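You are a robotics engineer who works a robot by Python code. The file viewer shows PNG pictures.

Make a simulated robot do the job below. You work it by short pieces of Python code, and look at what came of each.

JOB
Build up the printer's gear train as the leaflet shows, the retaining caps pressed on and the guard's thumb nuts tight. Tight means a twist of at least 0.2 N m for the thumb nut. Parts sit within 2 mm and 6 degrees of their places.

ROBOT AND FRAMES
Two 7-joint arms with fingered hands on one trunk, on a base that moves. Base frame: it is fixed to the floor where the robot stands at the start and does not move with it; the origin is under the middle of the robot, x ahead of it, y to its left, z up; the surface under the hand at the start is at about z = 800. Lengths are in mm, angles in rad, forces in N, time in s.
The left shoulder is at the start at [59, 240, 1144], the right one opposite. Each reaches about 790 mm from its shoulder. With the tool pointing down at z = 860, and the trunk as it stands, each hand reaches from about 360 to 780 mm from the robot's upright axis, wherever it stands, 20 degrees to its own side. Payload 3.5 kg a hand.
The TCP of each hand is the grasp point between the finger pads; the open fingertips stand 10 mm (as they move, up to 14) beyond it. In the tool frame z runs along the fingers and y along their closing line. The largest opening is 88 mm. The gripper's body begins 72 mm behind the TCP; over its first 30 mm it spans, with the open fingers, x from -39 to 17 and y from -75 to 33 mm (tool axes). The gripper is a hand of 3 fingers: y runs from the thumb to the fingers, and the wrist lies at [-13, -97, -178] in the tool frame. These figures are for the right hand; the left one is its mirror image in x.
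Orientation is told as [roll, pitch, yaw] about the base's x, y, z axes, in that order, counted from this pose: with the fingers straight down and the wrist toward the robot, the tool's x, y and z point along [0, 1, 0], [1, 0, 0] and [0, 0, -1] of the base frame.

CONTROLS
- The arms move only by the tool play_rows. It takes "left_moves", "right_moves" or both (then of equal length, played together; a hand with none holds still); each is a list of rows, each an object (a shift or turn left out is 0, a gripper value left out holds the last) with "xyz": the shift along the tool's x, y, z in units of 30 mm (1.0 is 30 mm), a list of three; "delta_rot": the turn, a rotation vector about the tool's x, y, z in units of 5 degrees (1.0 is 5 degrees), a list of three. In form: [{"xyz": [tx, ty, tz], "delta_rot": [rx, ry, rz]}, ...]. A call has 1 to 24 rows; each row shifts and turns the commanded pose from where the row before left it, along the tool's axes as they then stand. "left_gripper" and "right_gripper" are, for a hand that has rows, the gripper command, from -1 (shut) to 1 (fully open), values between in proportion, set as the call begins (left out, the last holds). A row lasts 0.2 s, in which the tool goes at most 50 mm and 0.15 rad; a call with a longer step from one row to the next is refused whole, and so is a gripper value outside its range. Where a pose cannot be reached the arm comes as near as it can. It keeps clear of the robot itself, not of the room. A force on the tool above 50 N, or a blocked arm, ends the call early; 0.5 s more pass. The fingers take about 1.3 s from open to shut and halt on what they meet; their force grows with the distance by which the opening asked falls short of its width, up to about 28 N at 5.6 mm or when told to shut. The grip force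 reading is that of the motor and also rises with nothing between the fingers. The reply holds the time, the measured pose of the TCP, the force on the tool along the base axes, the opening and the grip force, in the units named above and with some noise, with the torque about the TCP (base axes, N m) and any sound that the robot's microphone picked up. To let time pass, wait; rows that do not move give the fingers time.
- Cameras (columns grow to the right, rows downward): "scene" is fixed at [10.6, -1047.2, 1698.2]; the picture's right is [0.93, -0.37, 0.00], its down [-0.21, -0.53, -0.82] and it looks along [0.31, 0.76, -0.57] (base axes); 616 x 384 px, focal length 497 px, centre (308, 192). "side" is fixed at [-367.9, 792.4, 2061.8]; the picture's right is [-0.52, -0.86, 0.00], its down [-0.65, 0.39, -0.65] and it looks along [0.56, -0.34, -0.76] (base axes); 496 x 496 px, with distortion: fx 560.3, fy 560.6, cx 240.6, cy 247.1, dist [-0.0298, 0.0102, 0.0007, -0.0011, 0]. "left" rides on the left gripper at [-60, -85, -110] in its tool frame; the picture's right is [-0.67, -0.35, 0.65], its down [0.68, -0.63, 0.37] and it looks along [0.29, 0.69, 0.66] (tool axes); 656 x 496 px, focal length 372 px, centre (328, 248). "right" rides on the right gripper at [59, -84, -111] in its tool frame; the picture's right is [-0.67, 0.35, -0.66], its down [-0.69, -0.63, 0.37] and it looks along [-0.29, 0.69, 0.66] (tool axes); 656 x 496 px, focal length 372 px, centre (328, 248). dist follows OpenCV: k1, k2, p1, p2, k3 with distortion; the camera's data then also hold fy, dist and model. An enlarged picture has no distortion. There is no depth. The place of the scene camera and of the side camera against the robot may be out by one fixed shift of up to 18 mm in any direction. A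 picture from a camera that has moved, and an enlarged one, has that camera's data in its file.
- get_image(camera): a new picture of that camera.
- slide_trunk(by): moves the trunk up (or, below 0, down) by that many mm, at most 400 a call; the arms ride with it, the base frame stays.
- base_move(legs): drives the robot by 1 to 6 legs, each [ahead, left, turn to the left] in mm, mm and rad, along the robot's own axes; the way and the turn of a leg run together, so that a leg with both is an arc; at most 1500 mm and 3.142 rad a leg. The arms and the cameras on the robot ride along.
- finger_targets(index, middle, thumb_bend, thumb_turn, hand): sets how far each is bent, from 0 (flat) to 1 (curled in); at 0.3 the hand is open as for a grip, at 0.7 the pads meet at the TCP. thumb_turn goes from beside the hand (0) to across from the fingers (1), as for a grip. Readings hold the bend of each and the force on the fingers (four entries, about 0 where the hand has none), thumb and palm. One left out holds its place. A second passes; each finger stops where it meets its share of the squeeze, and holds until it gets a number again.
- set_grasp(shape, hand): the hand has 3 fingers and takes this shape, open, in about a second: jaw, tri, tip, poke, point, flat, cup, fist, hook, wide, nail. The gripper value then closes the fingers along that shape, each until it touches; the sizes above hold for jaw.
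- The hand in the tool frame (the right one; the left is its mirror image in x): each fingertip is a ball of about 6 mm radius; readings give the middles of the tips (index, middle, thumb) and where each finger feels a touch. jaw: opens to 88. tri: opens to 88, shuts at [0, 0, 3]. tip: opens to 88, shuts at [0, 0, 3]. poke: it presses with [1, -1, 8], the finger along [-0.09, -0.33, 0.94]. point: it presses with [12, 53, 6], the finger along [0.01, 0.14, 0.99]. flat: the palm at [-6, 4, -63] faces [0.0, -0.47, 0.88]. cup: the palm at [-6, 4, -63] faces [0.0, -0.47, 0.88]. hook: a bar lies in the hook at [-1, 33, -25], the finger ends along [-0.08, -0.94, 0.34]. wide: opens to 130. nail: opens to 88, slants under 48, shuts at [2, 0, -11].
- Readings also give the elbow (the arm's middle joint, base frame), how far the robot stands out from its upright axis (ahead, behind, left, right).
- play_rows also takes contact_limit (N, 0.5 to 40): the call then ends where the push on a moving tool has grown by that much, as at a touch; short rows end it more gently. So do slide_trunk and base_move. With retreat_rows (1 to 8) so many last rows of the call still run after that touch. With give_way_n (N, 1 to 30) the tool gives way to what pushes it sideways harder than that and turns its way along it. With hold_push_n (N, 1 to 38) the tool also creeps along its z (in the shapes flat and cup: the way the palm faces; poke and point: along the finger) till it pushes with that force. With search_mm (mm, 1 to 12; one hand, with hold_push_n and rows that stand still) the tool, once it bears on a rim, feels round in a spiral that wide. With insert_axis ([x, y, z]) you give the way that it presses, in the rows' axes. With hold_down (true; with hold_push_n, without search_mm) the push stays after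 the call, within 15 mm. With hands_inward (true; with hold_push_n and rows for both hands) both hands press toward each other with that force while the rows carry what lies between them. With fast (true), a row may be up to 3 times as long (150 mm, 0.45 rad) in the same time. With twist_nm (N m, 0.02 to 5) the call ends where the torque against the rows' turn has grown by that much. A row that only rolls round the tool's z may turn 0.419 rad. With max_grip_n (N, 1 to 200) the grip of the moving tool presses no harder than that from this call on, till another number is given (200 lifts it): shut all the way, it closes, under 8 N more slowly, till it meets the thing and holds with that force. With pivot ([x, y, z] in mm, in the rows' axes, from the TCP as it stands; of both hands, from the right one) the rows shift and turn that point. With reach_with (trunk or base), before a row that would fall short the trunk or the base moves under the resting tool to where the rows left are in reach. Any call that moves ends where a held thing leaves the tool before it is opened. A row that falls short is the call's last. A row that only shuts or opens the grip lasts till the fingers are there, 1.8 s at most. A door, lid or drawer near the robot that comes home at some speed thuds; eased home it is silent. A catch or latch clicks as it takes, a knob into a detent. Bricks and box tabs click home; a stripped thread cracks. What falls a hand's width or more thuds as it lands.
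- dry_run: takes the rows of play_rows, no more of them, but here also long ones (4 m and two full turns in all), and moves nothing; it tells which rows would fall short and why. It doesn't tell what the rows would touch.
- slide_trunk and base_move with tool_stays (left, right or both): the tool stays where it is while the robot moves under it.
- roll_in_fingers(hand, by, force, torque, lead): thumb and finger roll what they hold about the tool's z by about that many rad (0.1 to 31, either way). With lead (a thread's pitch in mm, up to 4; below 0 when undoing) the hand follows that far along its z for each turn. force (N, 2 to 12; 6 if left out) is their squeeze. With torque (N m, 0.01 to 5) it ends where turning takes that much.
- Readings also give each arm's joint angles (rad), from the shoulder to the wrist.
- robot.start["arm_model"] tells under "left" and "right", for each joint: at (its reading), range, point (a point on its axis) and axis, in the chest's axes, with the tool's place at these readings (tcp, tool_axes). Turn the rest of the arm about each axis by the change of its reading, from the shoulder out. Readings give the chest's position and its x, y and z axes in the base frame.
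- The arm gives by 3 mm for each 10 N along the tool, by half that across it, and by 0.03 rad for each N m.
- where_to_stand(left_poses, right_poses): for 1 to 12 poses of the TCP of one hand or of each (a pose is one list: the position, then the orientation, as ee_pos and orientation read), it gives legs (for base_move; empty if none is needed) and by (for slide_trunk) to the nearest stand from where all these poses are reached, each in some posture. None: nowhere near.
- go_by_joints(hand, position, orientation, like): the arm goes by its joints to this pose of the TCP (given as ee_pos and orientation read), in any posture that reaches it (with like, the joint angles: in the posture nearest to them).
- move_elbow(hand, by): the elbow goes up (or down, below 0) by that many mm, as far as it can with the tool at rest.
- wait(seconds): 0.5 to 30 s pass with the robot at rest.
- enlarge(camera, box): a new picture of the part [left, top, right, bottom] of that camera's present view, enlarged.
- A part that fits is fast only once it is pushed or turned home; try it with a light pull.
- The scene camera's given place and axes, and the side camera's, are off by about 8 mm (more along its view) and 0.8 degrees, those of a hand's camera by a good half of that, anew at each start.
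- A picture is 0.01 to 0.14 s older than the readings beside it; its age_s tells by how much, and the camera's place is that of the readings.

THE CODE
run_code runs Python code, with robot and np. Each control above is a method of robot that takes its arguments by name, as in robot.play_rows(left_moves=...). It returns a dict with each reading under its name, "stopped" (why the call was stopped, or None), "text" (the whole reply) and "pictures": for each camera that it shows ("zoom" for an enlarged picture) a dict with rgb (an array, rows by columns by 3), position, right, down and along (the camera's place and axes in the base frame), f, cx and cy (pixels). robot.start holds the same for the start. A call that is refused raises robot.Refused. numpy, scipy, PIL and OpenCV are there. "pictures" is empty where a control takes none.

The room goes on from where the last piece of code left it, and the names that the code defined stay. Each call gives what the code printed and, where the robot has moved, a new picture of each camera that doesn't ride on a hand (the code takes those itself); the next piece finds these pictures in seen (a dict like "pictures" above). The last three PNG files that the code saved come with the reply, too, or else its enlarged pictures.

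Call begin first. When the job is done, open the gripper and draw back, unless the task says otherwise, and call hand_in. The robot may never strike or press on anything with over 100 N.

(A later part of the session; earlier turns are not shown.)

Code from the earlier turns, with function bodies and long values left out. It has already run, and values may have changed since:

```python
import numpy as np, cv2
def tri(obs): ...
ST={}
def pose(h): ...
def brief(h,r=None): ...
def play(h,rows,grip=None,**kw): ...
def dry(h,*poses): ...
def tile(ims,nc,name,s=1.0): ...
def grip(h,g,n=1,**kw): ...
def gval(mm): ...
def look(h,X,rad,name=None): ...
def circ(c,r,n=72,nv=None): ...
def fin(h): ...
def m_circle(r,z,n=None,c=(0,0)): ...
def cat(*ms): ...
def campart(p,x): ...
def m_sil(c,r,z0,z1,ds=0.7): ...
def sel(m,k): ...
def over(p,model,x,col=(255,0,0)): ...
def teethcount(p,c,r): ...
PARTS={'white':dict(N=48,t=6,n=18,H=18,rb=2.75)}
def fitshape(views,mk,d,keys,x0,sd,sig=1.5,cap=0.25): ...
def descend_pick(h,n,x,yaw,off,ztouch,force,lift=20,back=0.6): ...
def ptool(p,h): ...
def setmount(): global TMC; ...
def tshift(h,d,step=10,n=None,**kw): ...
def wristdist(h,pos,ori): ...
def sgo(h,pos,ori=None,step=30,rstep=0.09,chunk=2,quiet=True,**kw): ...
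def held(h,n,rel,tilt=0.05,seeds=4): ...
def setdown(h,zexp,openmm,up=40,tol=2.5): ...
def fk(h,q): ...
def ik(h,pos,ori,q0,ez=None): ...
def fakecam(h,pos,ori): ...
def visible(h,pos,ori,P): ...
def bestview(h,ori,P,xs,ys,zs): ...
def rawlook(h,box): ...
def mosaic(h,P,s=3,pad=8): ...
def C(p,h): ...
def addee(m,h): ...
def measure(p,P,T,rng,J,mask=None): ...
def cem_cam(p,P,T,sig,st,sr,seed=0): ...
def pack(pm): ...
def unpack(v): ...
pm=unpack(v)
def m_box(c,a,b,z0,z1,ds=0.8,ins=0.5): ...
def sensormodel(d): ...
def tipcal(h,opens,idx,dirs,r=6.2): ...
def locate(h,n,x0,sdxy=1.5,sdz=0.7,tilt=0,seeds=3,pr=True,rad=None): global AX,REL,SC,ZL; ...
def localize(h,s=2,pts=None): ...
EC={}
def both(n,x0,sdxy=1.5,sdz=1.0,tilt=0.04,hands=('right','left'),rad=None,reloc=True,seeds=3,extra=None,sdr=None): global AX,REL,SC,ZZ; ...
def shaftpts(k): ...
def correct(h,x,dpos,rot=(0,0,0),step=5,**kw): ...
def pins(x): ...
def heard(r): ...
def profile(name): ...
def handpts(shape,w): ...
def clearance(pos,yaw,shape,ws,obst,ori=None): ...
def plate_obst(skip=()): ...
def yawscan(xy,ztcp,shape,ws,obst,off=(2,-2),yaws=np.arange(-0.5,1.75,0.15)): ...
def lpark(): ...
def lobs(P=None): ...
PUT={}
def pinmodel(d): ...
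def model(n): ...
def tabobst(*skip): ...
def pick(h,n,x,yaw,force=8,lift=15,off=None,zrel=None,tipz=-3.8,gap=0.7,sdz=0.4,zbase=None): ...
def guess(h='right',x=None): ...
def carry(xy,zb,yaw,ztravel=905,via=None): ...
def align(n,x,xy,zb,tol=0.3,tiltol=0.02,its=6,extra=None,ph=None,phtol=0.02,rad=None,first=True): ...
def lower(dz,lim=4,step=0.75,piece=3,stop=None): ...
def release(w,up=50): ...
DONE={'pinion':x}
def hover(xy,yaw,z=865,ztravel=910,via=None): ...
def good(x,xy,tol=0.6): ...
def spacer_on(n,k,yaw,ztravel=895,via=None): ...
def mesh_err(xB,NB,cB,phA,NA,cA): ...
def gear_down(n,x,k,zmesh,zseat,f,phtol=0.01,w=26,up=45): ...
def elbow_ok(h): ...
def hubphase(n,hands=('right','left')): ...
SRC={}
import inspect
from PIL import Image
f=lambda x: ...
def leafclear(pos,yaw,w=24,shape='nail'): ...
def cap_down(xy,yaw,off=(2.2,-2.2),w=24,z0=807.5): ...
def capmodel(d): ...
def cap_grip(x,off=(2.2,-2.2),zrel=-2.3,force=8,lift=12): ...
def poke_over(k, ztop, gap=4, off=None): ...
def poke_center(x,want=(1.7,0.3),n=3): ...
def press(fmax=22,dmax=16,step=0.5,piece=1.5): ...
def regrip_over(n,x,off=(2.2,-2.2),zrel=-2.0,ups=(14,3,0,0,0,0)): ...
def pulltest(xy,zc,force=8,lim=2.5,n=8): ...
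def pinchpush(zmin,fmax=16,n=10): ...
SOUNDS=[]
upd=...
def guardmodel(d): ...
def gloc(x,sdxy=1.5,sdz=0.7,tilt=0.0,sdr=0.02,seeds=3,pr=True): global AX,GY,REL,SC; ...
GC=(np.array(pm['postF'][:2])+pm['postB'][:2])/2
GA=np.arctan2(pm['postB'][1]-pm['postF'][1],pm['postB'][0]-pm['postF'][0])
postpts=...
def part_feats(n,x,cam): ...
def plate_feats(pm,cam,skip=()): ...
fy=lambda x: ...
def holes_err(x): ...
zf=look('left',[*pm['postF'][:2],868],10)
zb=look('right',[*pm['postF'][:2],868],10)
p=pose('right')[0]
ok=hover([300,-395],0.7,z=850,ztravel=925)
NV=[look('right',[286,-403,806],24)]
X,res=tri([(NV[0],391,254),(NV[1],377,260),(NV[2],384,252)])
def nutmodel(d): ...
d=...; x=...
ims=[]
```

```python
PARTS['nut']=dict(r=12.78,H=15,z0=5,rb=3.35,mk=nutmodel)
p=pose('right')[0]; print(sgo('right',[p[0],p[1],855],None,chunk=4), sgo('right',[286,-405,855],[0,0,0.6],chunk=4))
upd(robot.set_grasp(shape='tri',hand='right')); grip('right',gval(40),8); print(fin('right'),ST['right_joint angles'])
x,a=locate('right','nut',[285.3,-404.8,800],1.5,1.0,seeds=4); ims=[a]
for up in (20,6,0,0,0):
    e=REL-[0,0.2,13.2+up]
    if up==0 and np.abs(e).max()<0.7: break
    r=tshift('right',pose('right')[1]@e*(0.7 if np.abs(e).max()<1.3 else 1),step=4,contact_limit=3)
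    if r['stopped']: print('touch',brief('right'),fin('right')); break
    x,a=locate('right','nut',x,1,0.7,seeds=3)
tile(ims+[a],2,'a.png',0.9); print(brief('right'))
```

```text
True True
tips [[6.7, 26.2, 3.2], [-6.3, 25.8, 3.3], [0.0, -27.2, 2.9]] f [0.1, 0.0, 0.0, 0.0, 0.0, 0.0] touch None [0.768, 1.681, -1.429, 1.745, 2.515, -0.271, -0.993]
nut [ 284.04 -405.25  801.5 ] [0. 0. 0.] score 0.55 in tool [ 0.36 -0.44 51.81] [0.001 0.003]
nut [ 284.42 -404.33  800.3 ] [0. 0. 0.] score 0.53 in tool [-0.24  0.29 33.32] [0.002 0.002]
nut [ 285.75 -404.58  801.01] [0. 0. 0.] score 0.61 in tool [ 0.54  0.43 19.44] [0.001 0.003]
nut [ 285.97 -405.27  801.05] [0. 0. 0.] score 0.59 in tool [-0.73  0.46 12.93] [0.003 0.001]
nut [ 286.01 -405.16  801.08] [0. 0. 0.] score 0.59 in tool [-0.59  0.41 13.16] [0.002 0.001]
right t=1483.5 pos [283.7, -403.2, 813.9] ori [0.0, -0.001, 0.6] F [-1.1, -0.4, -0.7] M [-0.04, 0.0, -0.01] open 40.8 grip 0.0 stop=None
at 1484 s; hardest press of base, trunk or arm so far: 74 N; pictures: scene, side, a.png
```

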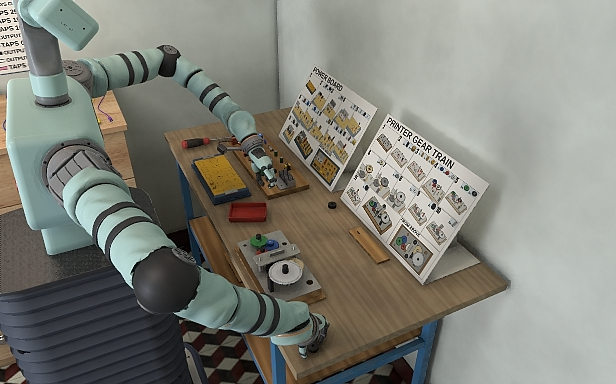

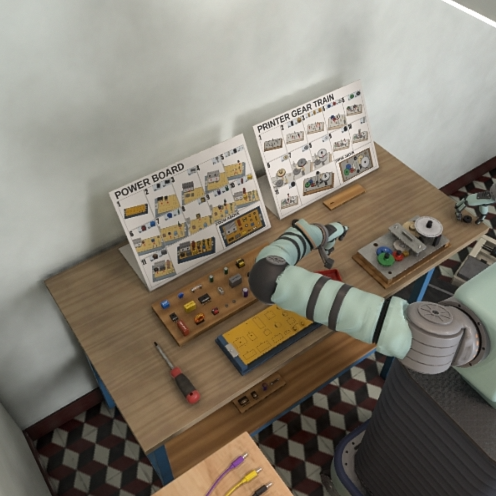

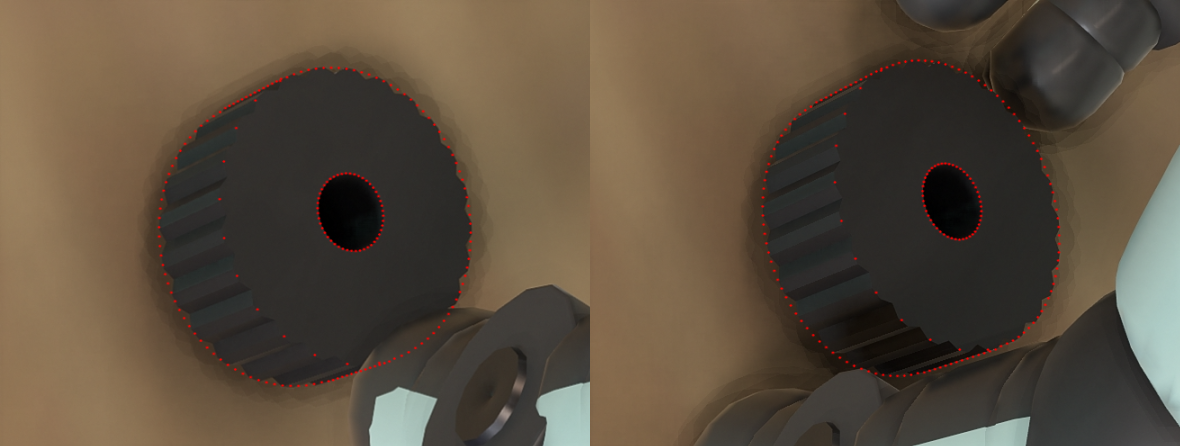

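```python
tshift('right',[0,0,-0.7],step=0.7,contact_limit=3)
grip('right',-1,8,max_grip_n=10); print(brief('right'),fin('right'))
z0=pose('right')[0]; tshift('right',[0,0,15],step=4); x[:3]+=pose('right')[0]-z0
x,a=locate('right','nut',x,1.2,0.7,0.04,seeds=4); upd(robot.wait(seconds=2)); x,a2=locate('right','nut',x,0.8,0.5,0.03,seeds=3); print(fin('right'))
tile([a,a2],2,'a.png',0.9)
print(dry('right',([286,-405,915],[0,0,0.6]),([265,-260,925],[0,0,1.1]),([*pm['postF'][:2],925],[0,0,1.7]),([*pm['postF'][:2],880],[0,0,1.7]),([*pm['postF'][:2],880],[0,0,0.6])).split('\n')[0])
```

```text
right t=1486.7 pos [283.8, -403.2, 813.9] ori [0.0, -0.001, 0.6] F [0.4, -0.5, 0.0] M [0.0, 0.03, -0.01] open 18.4 grip 10.1 stop=None tips [[6.8, 14.0, 3.1], [-7.4, 15.0, 2.7], [-0.2, -17.5, 2.4]] f [4.7, 5.3, 0.1, 0.0, 9.7, 0.0] touch [[5.7, 10.3, 3.0], [-6.8, 11.8, 2.5], [0.4, -13.8, 2.7]]
nut [ 284.25 -406.5   814.44] [0.02  0.022 0.   ] score 0.45 in tool [-0.63 -1.35 14.08] [-0.027  0.008]
nut [ 283.92 -406.51  814.44] [0.008 0.037 0.   ] score 0.44 in tool [-0.25 -1.78 14.  ] [-0.025  0.028]
tips [[6.8, 14.0, 3.1], [-7.4, 15.0, 2.7], [1.0, -16.6, 2.0]] f [4.7, 5.1, 0.0, 0.0, 9.7, 0.0] touch [[6.4, 9.8, 3.6], [-6.5, 12.5, 3.5], [0.3, -13.1, 2.4]]
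every row is in reach
at 1490 s; hardest press of base, trunk or arm so far: 74 N; pictures: scene, side, a.png
```

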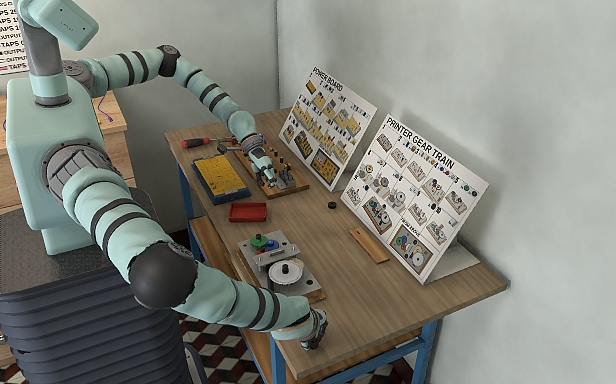

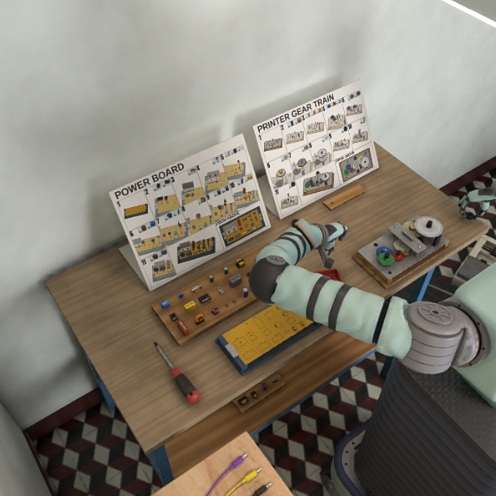

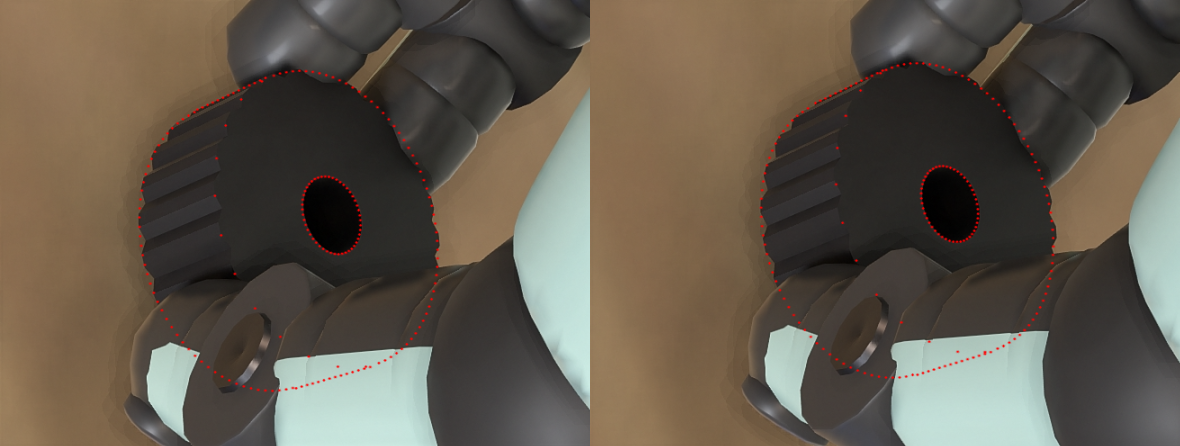

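```python
ok=carry(pm['postF'],880,1.5,ztravel=920,via=[(265,-270,1.0)]); print(ok,brief('right'),ST['right_joint angles'],ST['right_elbow'])
def ppts(k): return np.r_[circ([*pm[k][:2],872.5],2.0,12),np.array([[*pm[k][:2],z] for z in np.arange(865,895,2.)])]
if ok:
    x=guess(); x,ims=both('nut',x,1.5,1,0.04,extra=ppts('postF'),seeds=5); tile(ims,2,'a.png',1); print(fin('right'))
```

```text
tips [[6.7, 13.7, 2.9], [-8.4, 14.3, 3.0], [0.7, -16.9, 2.0]] f [3.5, 6.2, 0.0, 0.0, 9.5, 0.0] touch [[4.9, 9.7, 2.6], [-6.7, 11.9, 2.2], [-1.2, -13.0, 2.1]]
True right t=1496.6 pos [247.7, -152.3, 893.5] ori [0.004, 0.0, 1.497] F [0.1, 0.6, 0.2] M [0.01, 0.03, 0.02] open 18.6 grip 9.8 stop=None [1.072, 1.354, -1.395, 2.061, 1.976, -0.71, -0.565] [99.0, -460.1, 1194.2]
nut [ 250.68 -153.18  880.1 ] [-0.01   0.026  0.   ] score 0.25 in tool [-1.92 -1.33 14.32] loc r 0.73/182 l 0.49/830
tips [[6.7, 13.7, 2.9], [-8.4, 14.3, 3.0], [0.2, -16.6, 3.1]] f [3.5, 5.7, 0.0, 0.0, 8.9, 0.0] touch [[5.4, 9.9, 3.1], [-7.0, 11.3, 2.5], [-1.2, -12.2, 3.3]]
at 1497 s; hardest press of base, trunk or arm so far: 74 N; pictures: scene, side, a.png
```

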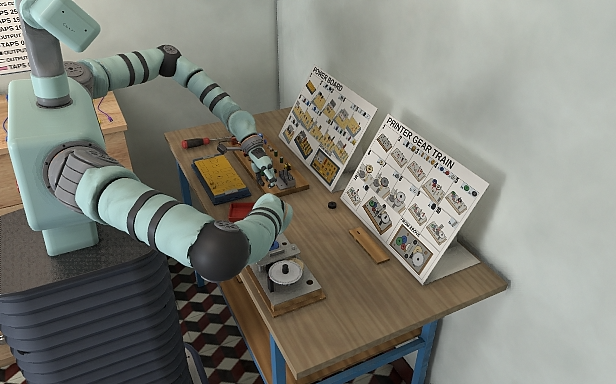

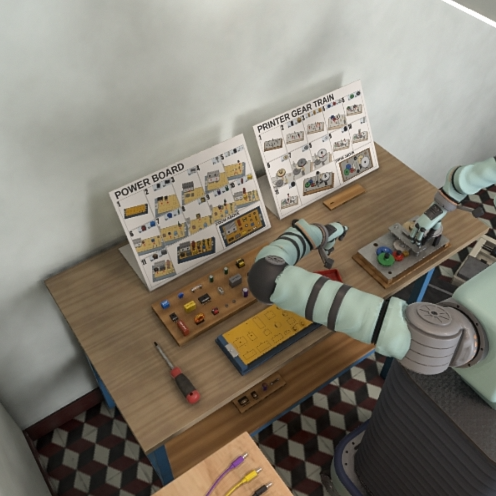

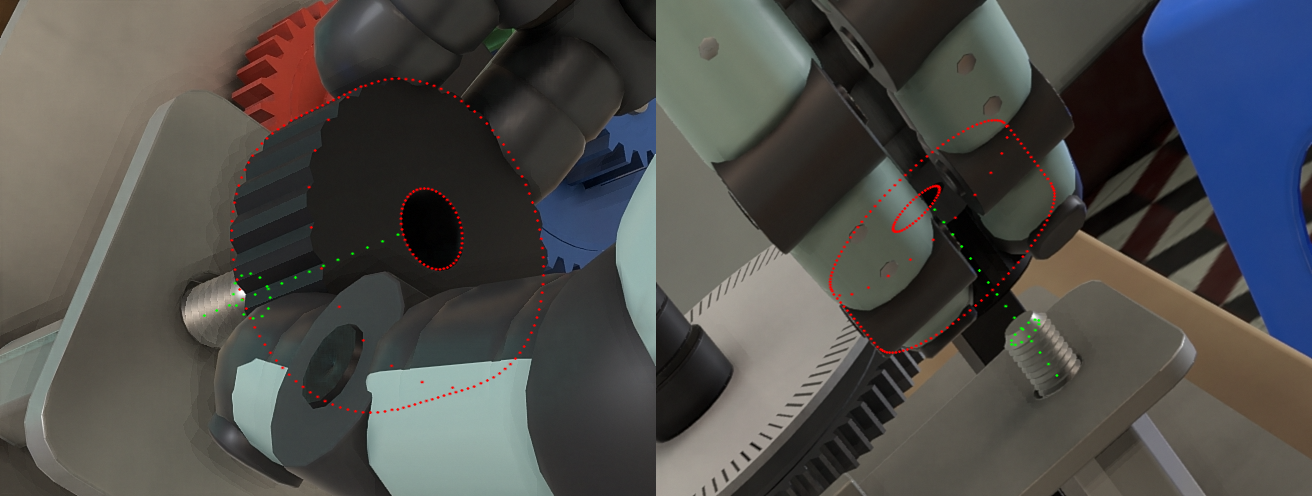

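```python
x=correct('right',x,[0,0,0],[0,0,-0.9],step=5); x[5]=0
x,ims=both('nut',x,1.5,1,0.04,extra=ppts('postF'),seeds=5)
xx,dd,s=fitshape(ZZ,nutmodel,{k:PARTS['nut'][k] for k in('r','H','z0','rb')},['r','z0','rb'],x,[.4,.4,.4,.01,.01,0],sig=2); print(xx.round(3),dd,s)
zl=look('left',x[:3]+[0,0,3],10)
tile(ims+[np.clip(np.asarray(zl['rgb']).astype(float)**0.6*11,0,255).astype('uint8')],3,'a.png',0.75); print(fin('right'),brief('right'))
```

```text
nut [ 249.66 -154.79  879.57] [-0.03  -0.014  0.   ] score 0.48 in tool [-2.26 -1.81 13.79] loc r 0.66/560 l 0.42/831
[ 249.497 -154.797  879.445   -0.031   -0.002    0.   ] {'r': 12.69, 'H': 15.0, 'z0': 5.08, 'rb': 3.26} 0.5393493679827781
tips [[6.7, 13.7, 2.9], [-7.0, 15.5, 3.0], [-0.1, -17.1, 2.1]] f [3.8, 5.9, 0.0, 0.1, 8.9, 0.1] touch [[4.9, 10.8, 2.6], [-7.1, 10.9, 3.1], [-0.4, -12.8, 1.4]] right t=1501.5 pos [249.0, -151.0, 893.8] ori [0.003, -0.004, 0.601] F [-0.1, -0.4, 0.8] M [0.02, -0.07, -0.01] open 18.0 grip 9.5 stop=None
at 1502 s; hardest press of base, trunk or arm so far: 74 N; pictures: scene, side, a.png
```

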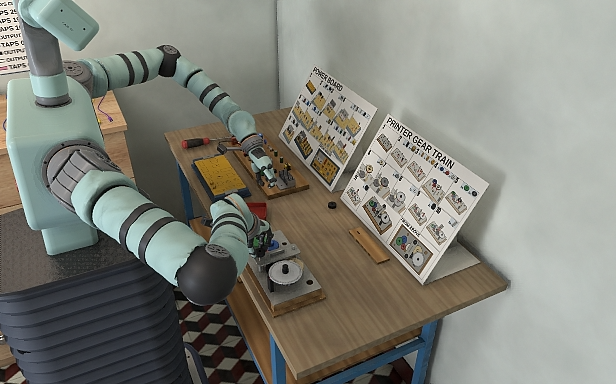

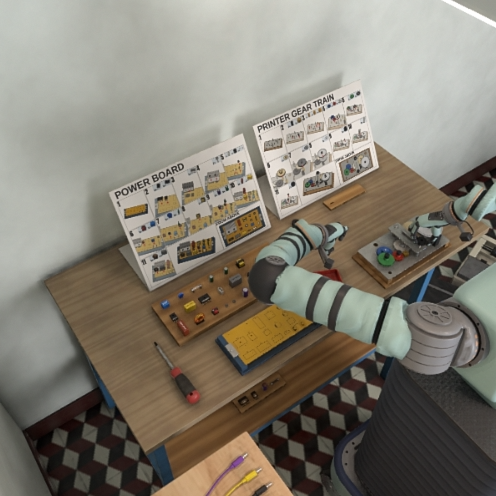

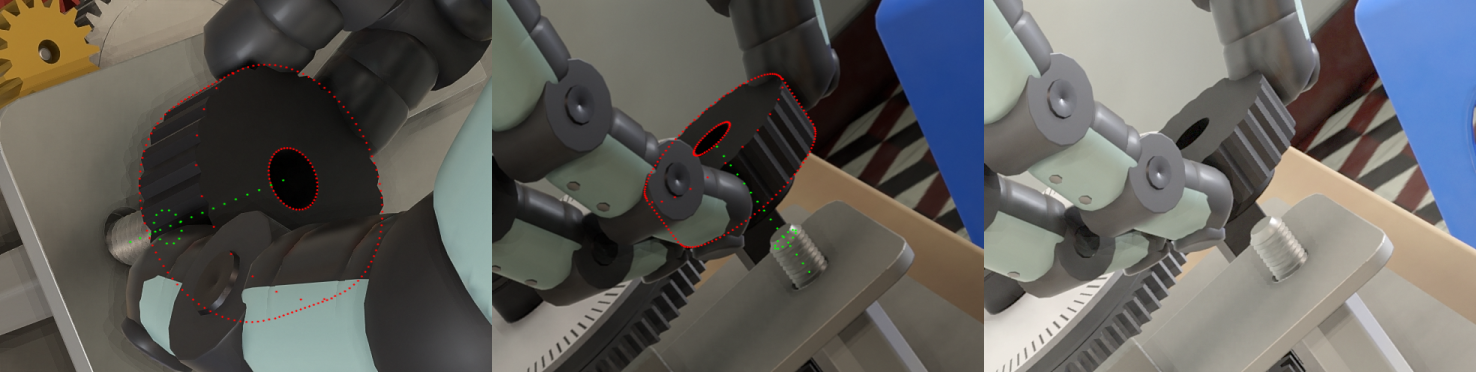

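```python
PARTS['nut'].update(r=12.73,rb=3.3)
x=correct('right',x,[0,0,-2],[0,0,0.25],step=5); x[5]=0
x,ims=align('nut',x,pm['postF'],875,tol=0.35,tiltol=0.02,its=6,extra=ppts('postF'))
if good(x,pm['postF'],0.7):
    z0=x[2]; dz=lower(12,lim=3,step=0.75,piece=3); x[2]=z0-dz
    x,im2=both('nut',x,0.7,1.0,0.03,extra=ppts('postF'),seeds=5); ims+=im2
tile(ims,2,'a.png',0.8); print(fin('right'),brief('right'))
```

```text
nut [ 250.01 -154.79  877.92] [-0.037 -0.025  0.   ] score 0.29 in tool [-2.46 -1.87 13.79] loc r 0.62/472 l 0.44/830
nut [ 249.1  -153.85  875.03] [0.003 0.012 0.   ] score 0.29 in tool [-2.37 -1.89 13.78] loc r 0.64/472 l 0.45/830
nut [ 249.49 -154.1   874.59] [0.003 0.009 0.   ] score 0.29 in tool [-2.36 -1.87 13.77] loc r 0.63/473 l 0.45/830
left over [-0.01 -0.   -0.41] [0.003 0.009]
  cmd 3.0 z 886.0 F [0.6, 0.5, 0.0] [] 
  cmd 6.0 z 883.3 F [0.6, -0.4, -0.2] [] 
  cmd 9.0 z 882.4 F [0.4, 0.2, -0.9] [] STOP
nut [ 249.31 -154.33  867.93] [-0.014 -0.     0.   ] score 0.19 in tool [-2.55 -2.06 14.11] loc r 0.64/467 l 0.41/830
tips [[7.0, 13.3, 3.8], [-7.0, 15.5, 3.0], [0.8, -16.9, 2.7]] f [3.3, 4.9, 0.0, 0.1, 7.4, 0.0] touch [[5.0, 10.6, 3.1], [-6.0, 12.2, 2.8], [-0.4, -12.6, 3.0]] right t=1508.0 pos [247.7, -150.8, 882.4] ori [0.047, -0.011, 0.852] F [0.4, 0.2, -0.9] M [0.01, -0.02, -0.03] open 17.0 grip 7.3 stop=stopped in row 3 (right hand): the force on the tool changed by as much as was asked; the commanded pose now lies on the row's line, as far along as the tool got
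at 1508 s; hardest press of base, trunk or arm so far: 74 N; pictures: scene, side, a.png
```

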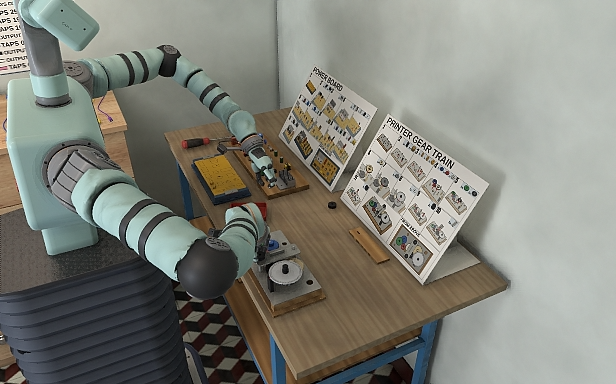

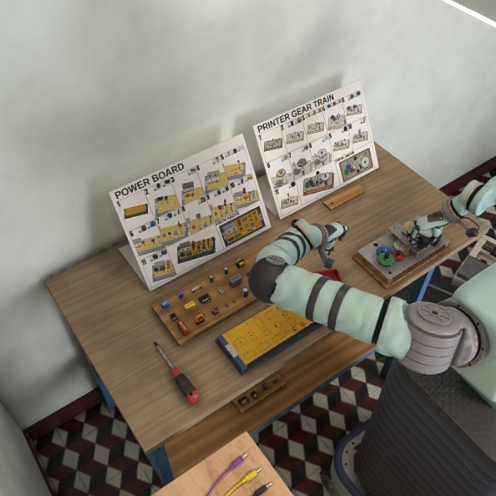

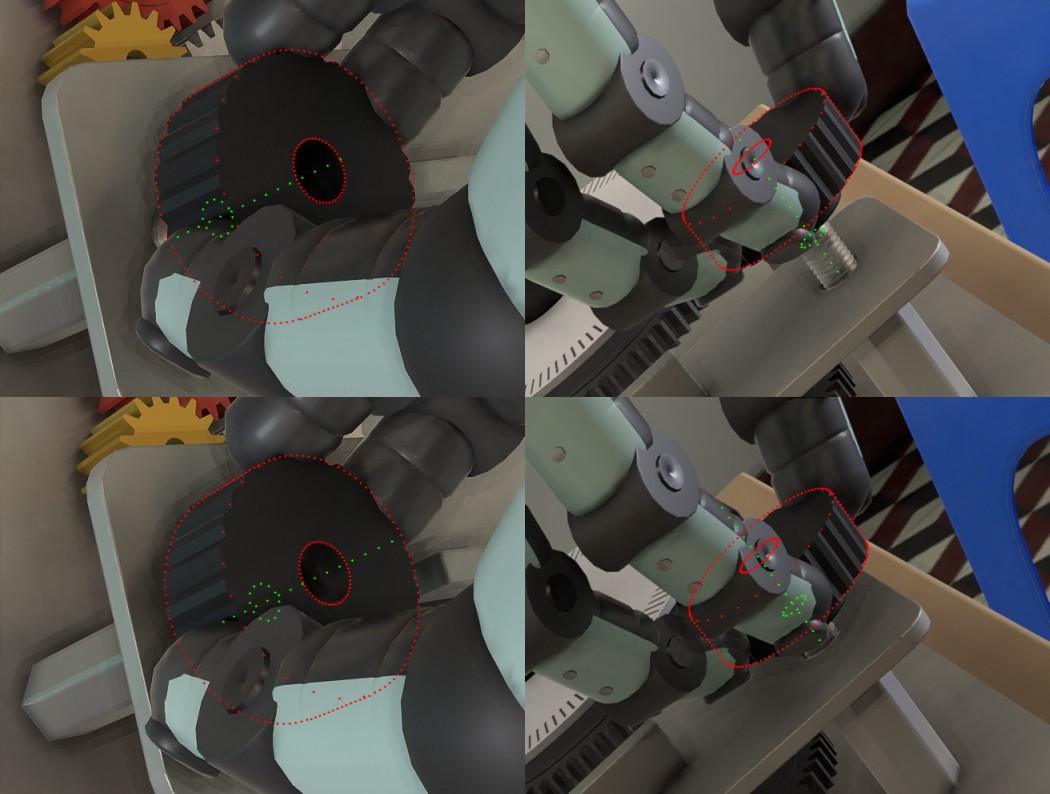

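```python
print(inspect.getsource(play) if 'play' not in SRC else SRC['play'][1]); print(SRC['mkrows'][1])
print(release(38,25))
p=pose('right')[0]; sgo('right',p,[0,0,0.7],chunk=4)
x,ims=both('nut',[*pm['postF'],868,0,0,0],0.5,1.0,0.03,extra=ppts('postF'),seeds=5)
zl=look('left',x[:3]+[0,0,3],12); tile(ims+[np.asarray(zl['rgb'])],3,'a.png',0.75)
```

```text
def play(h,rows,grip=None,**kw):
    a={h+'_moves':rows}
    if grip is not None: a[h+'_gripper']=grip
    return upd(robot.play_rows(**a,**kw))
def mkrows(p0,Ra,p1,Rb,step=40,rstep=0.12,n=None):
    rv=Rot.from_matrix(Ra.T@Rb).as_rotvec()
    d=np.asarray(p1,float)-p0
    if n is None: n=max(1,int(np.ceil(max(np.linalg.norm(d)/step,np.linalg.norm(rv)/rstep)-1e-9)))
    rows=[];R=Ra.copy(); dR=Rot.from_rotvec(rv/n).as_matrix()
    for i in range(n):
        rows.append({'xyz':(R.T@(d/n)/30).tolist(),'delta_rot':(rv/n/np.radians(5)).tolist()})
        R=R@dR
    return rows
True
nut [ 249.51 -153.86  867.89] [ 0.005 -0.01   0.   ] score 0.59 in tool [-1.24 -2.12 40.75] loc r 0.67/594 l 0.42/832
at 1513 s; hardest press of base, trunk or arm so far: 74 N; pictures: scene, side, a.png
```

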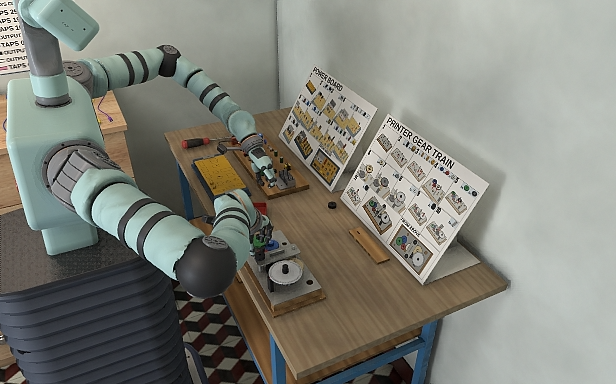

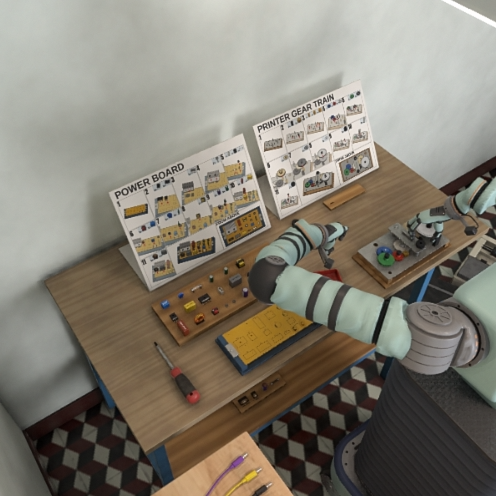

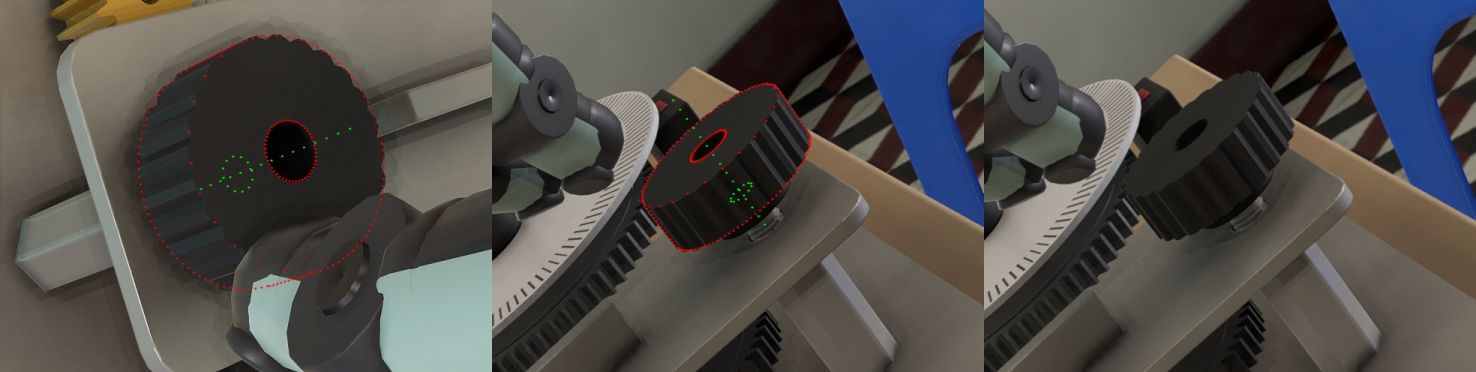

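```python
p,R=pose('right'); c=p+R@REL
sgo('right',[c[0],c[1],p[2]+5],[0,0,1.5],chunk=4)
upd(robot.set_grasp(shape='tip',hand='right')); grip('right',gval(36),8); print(fin('right'))
def nut_over(x,zrel=12.8,off=(0,-0.5),ups=(18,5,0,0,0,0)):
    x,a=locate('right','nut',x*[1,1,1,0,0,0],1.2,0.7,seeds=4)
    for up in ups:
        e=REL-[off[0],off[1],zrel+up]
        if up==0 and np.abs(e).max()<0.7: break
        r=tshift('right',pose('right')[1]@e*(0.7 if np.abs(e).max()<1.3 else 1),step=4,contact_limit=3)
        if r['stopped']: print('touch',brief('right'),fin('right')); return None,a
        x,a=locate('right','nut',x,1,0.7,seeds=3)
    return x,a
x1,a=nut_over(x); print(brief('right'))
if x1 is not None:
    r=robot.roll_in_fingers(hand='right',by=6.28,force=8,torque=0.1,lead=1.0); upd(r)
    print('\n'.join(l for l in r['text'].split('\n') if not l.startswith(('left','chest','stands','trunk','robot'))))
    x,ims=both('nut',x-[0,0,0.5,0,0,0],0.5,1.0,0.02,seeds=5); tile([a]+ims,3,'a.png',0.75)
```

```text
tips [[0.0, 24.1, 2.4], [-6.9, -2.5, -40.5], [0.3, -25.2, 2.1]] f [0.0, 0.0, 0.0, 0.1, 0.0, 0.0] touch None
nut [ 248.67 -156.63  869.54] [0. 0. 0.] score 0.42 in tool [-0.64 -0.8  44.01] [ 0.006 -0.001]
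nut [ 248.86 -155.92  869.38] [0. 0. 0.] score 0.41 in tool [-0.07 -1.53 31.42] [0.007 0.002]
nut [ 249.78 -154.42  869.12] [0. 0. 0.] score 0.47 in tool [ 0.33 -0.01 17.57] [0.006 0.002]
nut [ 248.56 -154.69  869.61] [0. 0. 0.] score 0.39 in tool [-0.89  0.3  13.  ] [ 0.007 -0.001]
nut [ 249.19 -154.55  868.68] [0. 0. 0.] score 0.38 in tool [-0.35 -0.72 12.28] [ 0.006 -0.   ]
right t=1523.2 pos [249.0, -154.3, 881.0] ori [0.008, -0.001, 1.496] F [-0.6, 0.3, -0.1] M [0.02, 0.01, -0.01] open 35.9 grip 0.0 stop=None
time: 1544.4
right_ee_pos: [248.3, -153.8, 880.3]
right_orientation: [0.008, -0.001, 1.496]
right_wrist_force: [0.1, -0.3, 0.3]
right_mean force: [-0.5, 1.41, 0.1]
right_moment: [0.01, 0.04, 0.0]
right_opening: 26.6
right_grasp_force: 0.0
right_shape: tip
right_bend: [0.56, 0.96, 0.59, 1.0]
right_finger forces: [0.1, 0.0, 0.0, 0.0, 0.0, 0.0]
right_fingertips: [[4.7, 20.5, 3.9], [-6.4, -2.6, -42.1], [-3.6, -21.3, 3.3]]
right_joint angles: [1.061, 1.333, -1.426, 2.03, 1.969, -0.679, -0.602]
right_elbow: [101.7, -460.2, 1191.2]
hardest press of base, trunk or arm so far: 74 N
stops so far: 1
fingers rolled: 6.248
strokes: 9
nut [ 249.7  -153.59  866.64] [0.012 0.017 0.   ] score 0.27 in tool [-0.75  0.35 14.36] loc r 0.71/191 l 0.47/830
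at 1544 s; hardest press of base, trunk or arm so far: 74 N; pictures: scene, side, a.png
```

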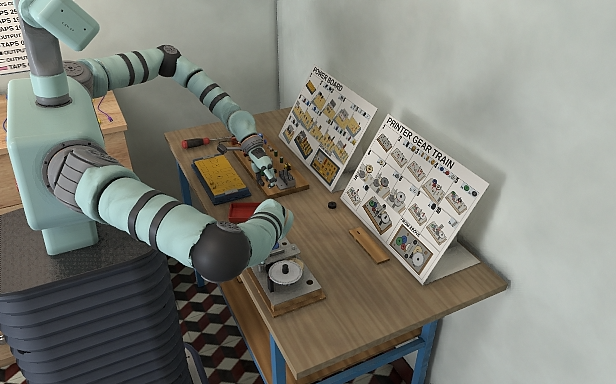

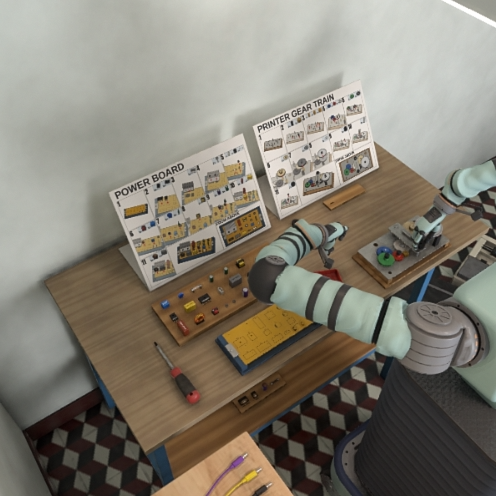

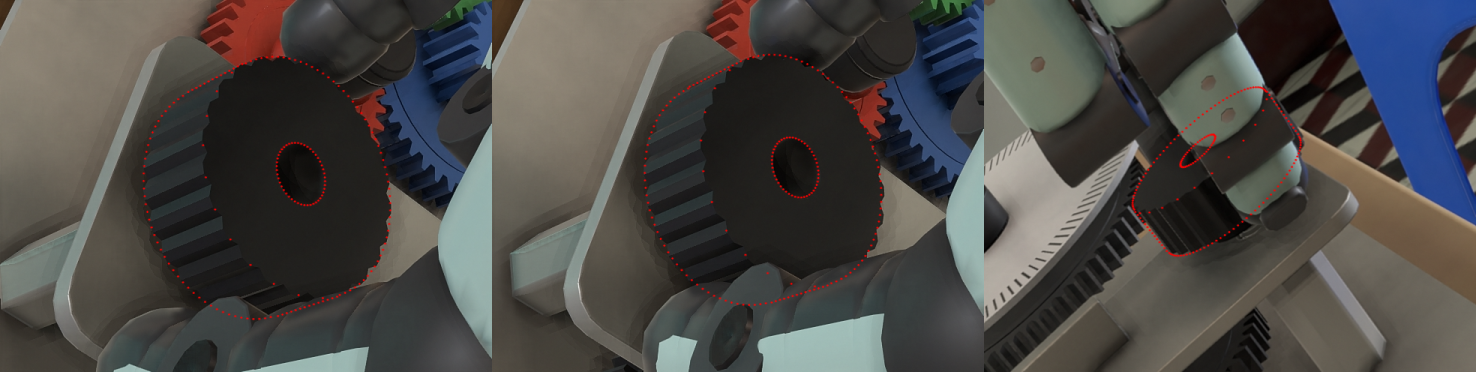

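```python
tshift('right',[0,0,-1],step=0.5,contact_limit=3)
def show(r): print('\n'.join(l for l in r['text'].split('\n') if not l.startswith(('left','chest','stands','trunk','robot'))))
r=robot.roll_in_fingers(hand='right',by=19,force=8,torque=0.27,lead=1.0); upd(r); show(r)
x,ims=both('nut',[*pm['postF'],865.3,0,0,0],0.5,1.0,0.02,seeds=5); tile(ims,2,'a.png',1)
```

```text
time: 1645.4
right_ee_pos: [249.6, -147.1, 885.6]
right_orientation: [-0.006, 0.027, -3.111]
right_wrist_force: [0.5, -0.1, -0.9]
right_mean force: [1.52, 0.14, -0.31]
right_moment: [-0.02, 0.02, 0.0]
right_opening: 46.0
right_grasp_force: 9.0
right_shape: tip
right_bend: [0.47, 1.0, 0.63, 1.0]
right_finger forces: [0.0, 0.0, 0.0, 0.0, 1.6, 0.0]
right_fingertips: [[0.4, 29.6, 5.0], [-7.1, -2.2, -48.6], [0.0, -10.2, 1.2]]
right_touch: [-, -, [4.3, -11.3, 7.8]]
right_joint angles: [1.169, 0.89, -1.307, 1.651, 2.543, -2.032, -1.464]
right_elbow: [181.5, -360.7, 1144.4]
hardest press of base, trunk or arm so far: 74 N
stops so far: 1
fingers rolled: 15.464
strokes: 23
stopped: the grip shut on nothing
nut [ 249.54 -154.09  863.82] [-0.007  0.006  0.   ] score 0.45 in tool [ 7.54  0.5  21.57] loc r 0.56/381 l 0.43/831
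at 1651 s; hardest press of base, trunk or arm so far: 74 N; pictures: scene, side, a.png
```

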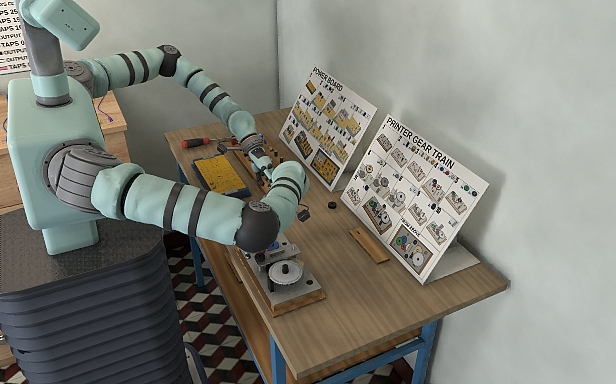

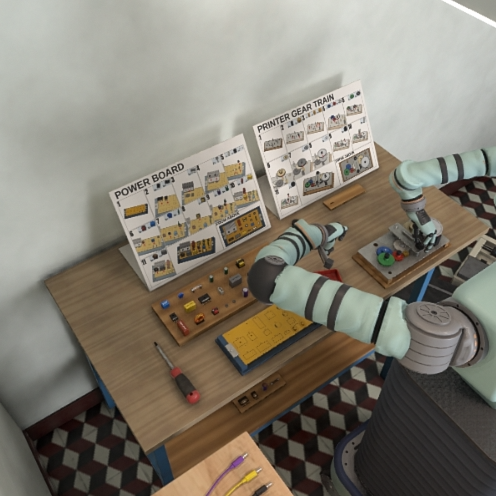

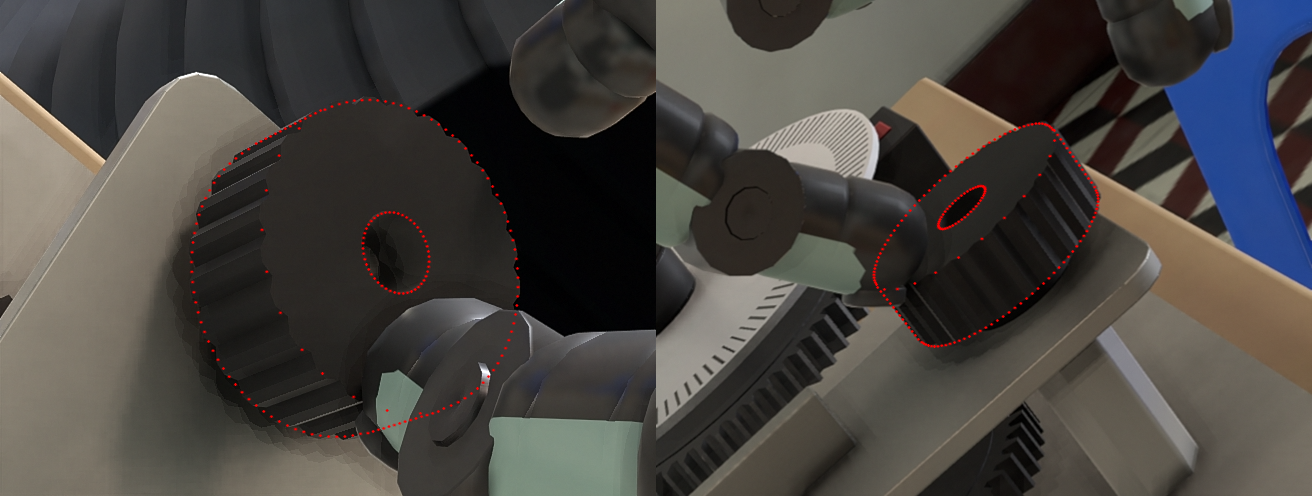

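```python
r=tshift('right',[0,0,10],step=2,contact_limit=5); print(brief('right'),fin('right'))
grip('right',gval(40),5)
r=tshift('right',[0,0,30],step=6,contact_limit=5); print(brief('right'),fin('right'))
p=pose('right')[0]
print(sgo('right',p,[0,0,2.3],chunk=4), sgo('right',p,[0,0,1.5],chunk=4), brief('right'), ST['right_joint angles'],SOUNDS)
x,ims=both('nut',[*pm['postF'],864,0,0,0],0.5,1.0,0.02,seeds=5)
xg,im2=both('guard',DONE['guard'],0.5,0.6,0.015,seeds=5,rad=62,sdr=0.01); print(holes_err(xg),EC)
zl=look('left',x[:3]+[0,0,2],9); tile(ims+im2,2,'a.png',0.8)
Image.fromarray(np.clip(np.asarray(zl['rgb']).astype(float)**0.6*11,0,255).astype('uint8')).save('b.png')
```

```text
right t=1654.1 pos [251.3, -146.5, 896.4] ori [-0.006, 0.027, -3.111] F [0.5, -0.5, -0.3] M [-0.02, 0.01, -0.06] open 25.4 grip 0.0 stop=None tips [[0.3, 27.7, 2.7], [-8.6, -2.7, -40.6], [0.4, -8.0, 3.3]] f [0.0, 0.0, 0.0, 0.0, 0.0, 0.0] touch None
right t=1657.6 pos [251.9, -147.7, 926.0] ori [-0.006, 0.027, -3.111] F [0.5, -0.6, 0.4] M [0.01, 0.05, -0.03] open 38.6 grip 0.0 stop=None tips [[0.1, 24.8, 2.8], [-8.6, -2.7, -40.6], [-0.4, -28.0, 3.0]] f [0.1, 0.0, 0.0, 0.0, 0.1, 0.0] touch None
True True right t=1663.7 pos [249.8, -147.1, 926.2] ori [0.004, -0.004, 1.494] F [0.4, 0.1, -0.1] M [-0.01, -0.02, -0.02] open 38.6 grip 0.0 stop=None [0.993, 1.365, -1.197, 2.094, 2.0, -0.855, -0.457] [(1360.9, 'heard: snap')]
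nut [ 249.61 -153.86  863.88] [0.004 0.017 0.   ] score 0.48 in tool [ 1.05 -7.57 62.19] loc r 0.69/282 l 0.49/831
guard [ 295.66 -150.61  862.4 ] [-0.023  0.004  3.205] score 0.48 in tool [-44.64  -0.78  62.86] loc r 0.70/282 l 0.50/831
(array([0.2 , 0.59]), array([ 0.27, -0.45]), np.float64(862.6), np.float64(862.2)) {'right': array([ 0.00018681, -0.01091687,  0.00861679,  2.13343232,  0.99754922,  1.00883646]), 'left': array([ 0.00137827,  0.00062103,  0.00041975, -0.66313918, -1.87369001,  1.2047386 ])}
at 1664 s; hardest press of base, trunk or arm so far: 74 N; pictures: scene, side, a.png, b.png
```

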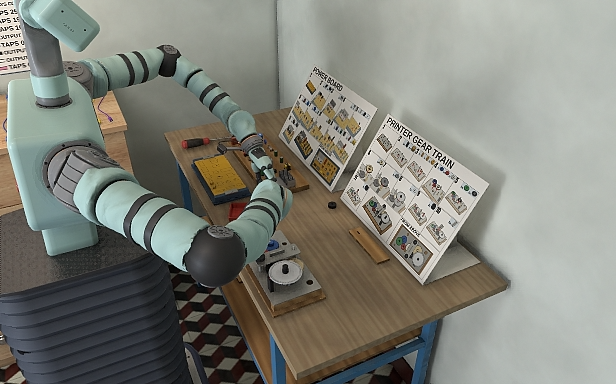

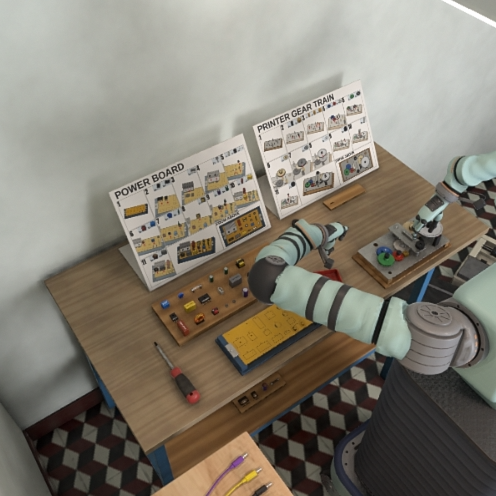

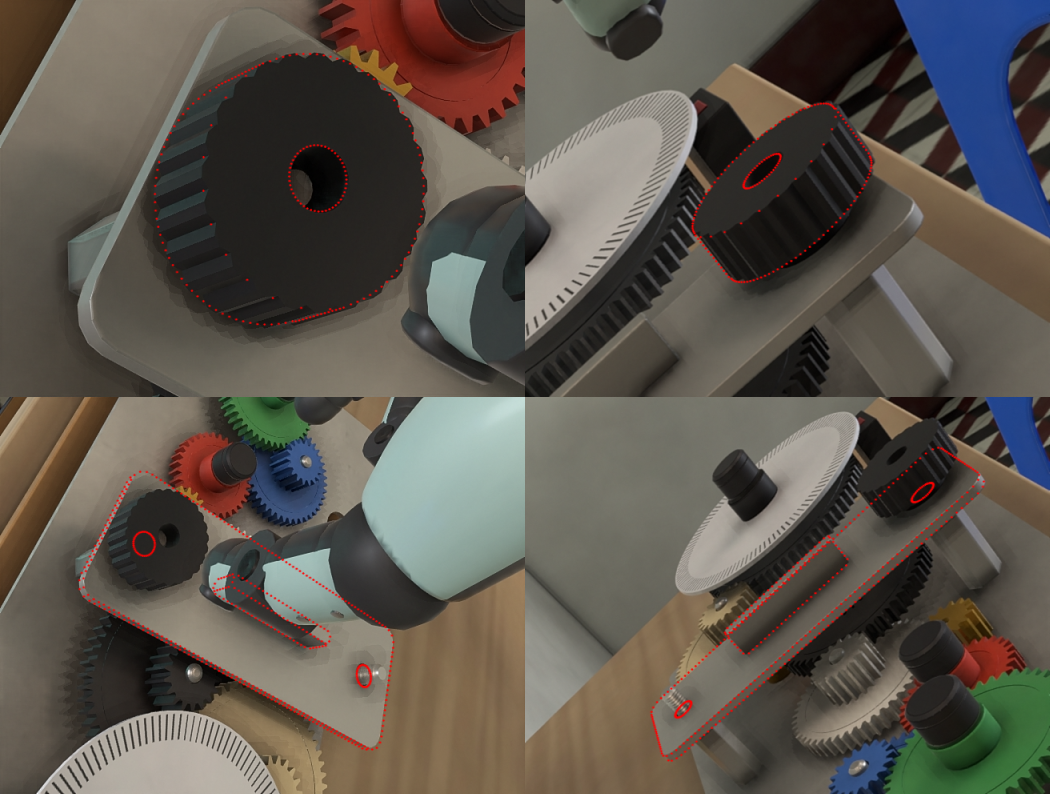

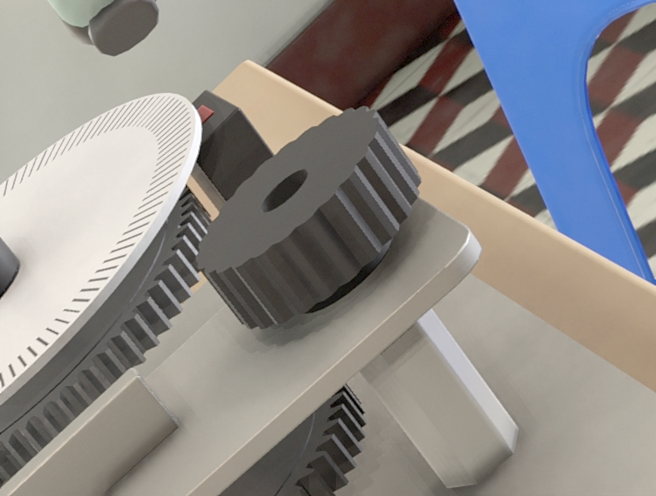

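```python
upd(robot.set_grasp(shape='tri',hand='right')); grip('right',gval(38),8)
p=pose('right')[0]; sgo('right',p,[0,0,1.7],chunk=4)
x1,a=nut_over(x,zrel=13.2,off=(0,-0.7),ups=(25,6,0,0,0,0)); print(brief('right'))
def meanM(n=5):
    M=[];F=[]
    for i in range(n):
        upd(robot.wait(seconds=0.5)); M.append(ST['right_moment']); F.append(ST['right_wrist_force'])
    return np.mean(M,0).round(3),np.mean(F,0).round(1)
print('free',meanM())
if x1 is not None:
    grip('right',-1,8,max_grip_n=25); print('gripped',meanM(),fin('right'),ST['right_grasp_force'])
    NZ0=look('right',x1[:3]+[0,0,10],20); tile([a,np.asarray(NZ0['rgb'])],2,'a.png',0.9)
```

```text
nut [ 248.93 -155.78  865.63] [0. 0. 0.] score 0.46 in tool [ 3.43 -8.38 60.36] [0.002 0.003]
nut [ 248.72 -155.57  864.45] [0. 0. 0.] score 0.43 in tool [-0.64 -0.59 36.6 ] [0.003 0.004]
nut [ 249.18 -154.08  865.4 ] [0. 0. 0.] score 0.47 in tool [ 0.29 -0.08 20.63] [0.001 0.004]
nut [ 248.83 -154.53  864.87] [0. 0. 0.] score 0.36 in tool [-0.09 -0.34 13.28] [0.003 0.003]
right t=1672.4 pos [248.8, -156.5, 878.1] ori [0.002, -0.003, 1.703] F [-0.5, -0.2, 1.5] M [0.03, 0.04, -0.02] open 38.0 grip 0.0 stop=None
free (array([-0.002,  0.004,  0.002]), array([-0.1, -0.2,  0.4]))
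gripped (array([ 0.022, -0.006, -0.012]), array([-2.9, -1.2, -0.2])) tips [[6.6, 13.9, 3.9], [-7.0, 16.5, 3.0], [0.5, -13.8, 1.4]] f [10.5, 13.5, 0.0, 0.0, 22.6, 0.0] touch [[5.2, 12.0, 3.2], [-6.3, 14.3, 2.9], [-0.6, -11.0, 1.6]] 25.0
at 1680 s; hardest press of base, trunk or arm so far: 74 N; pictures: scene, side, a.png
```

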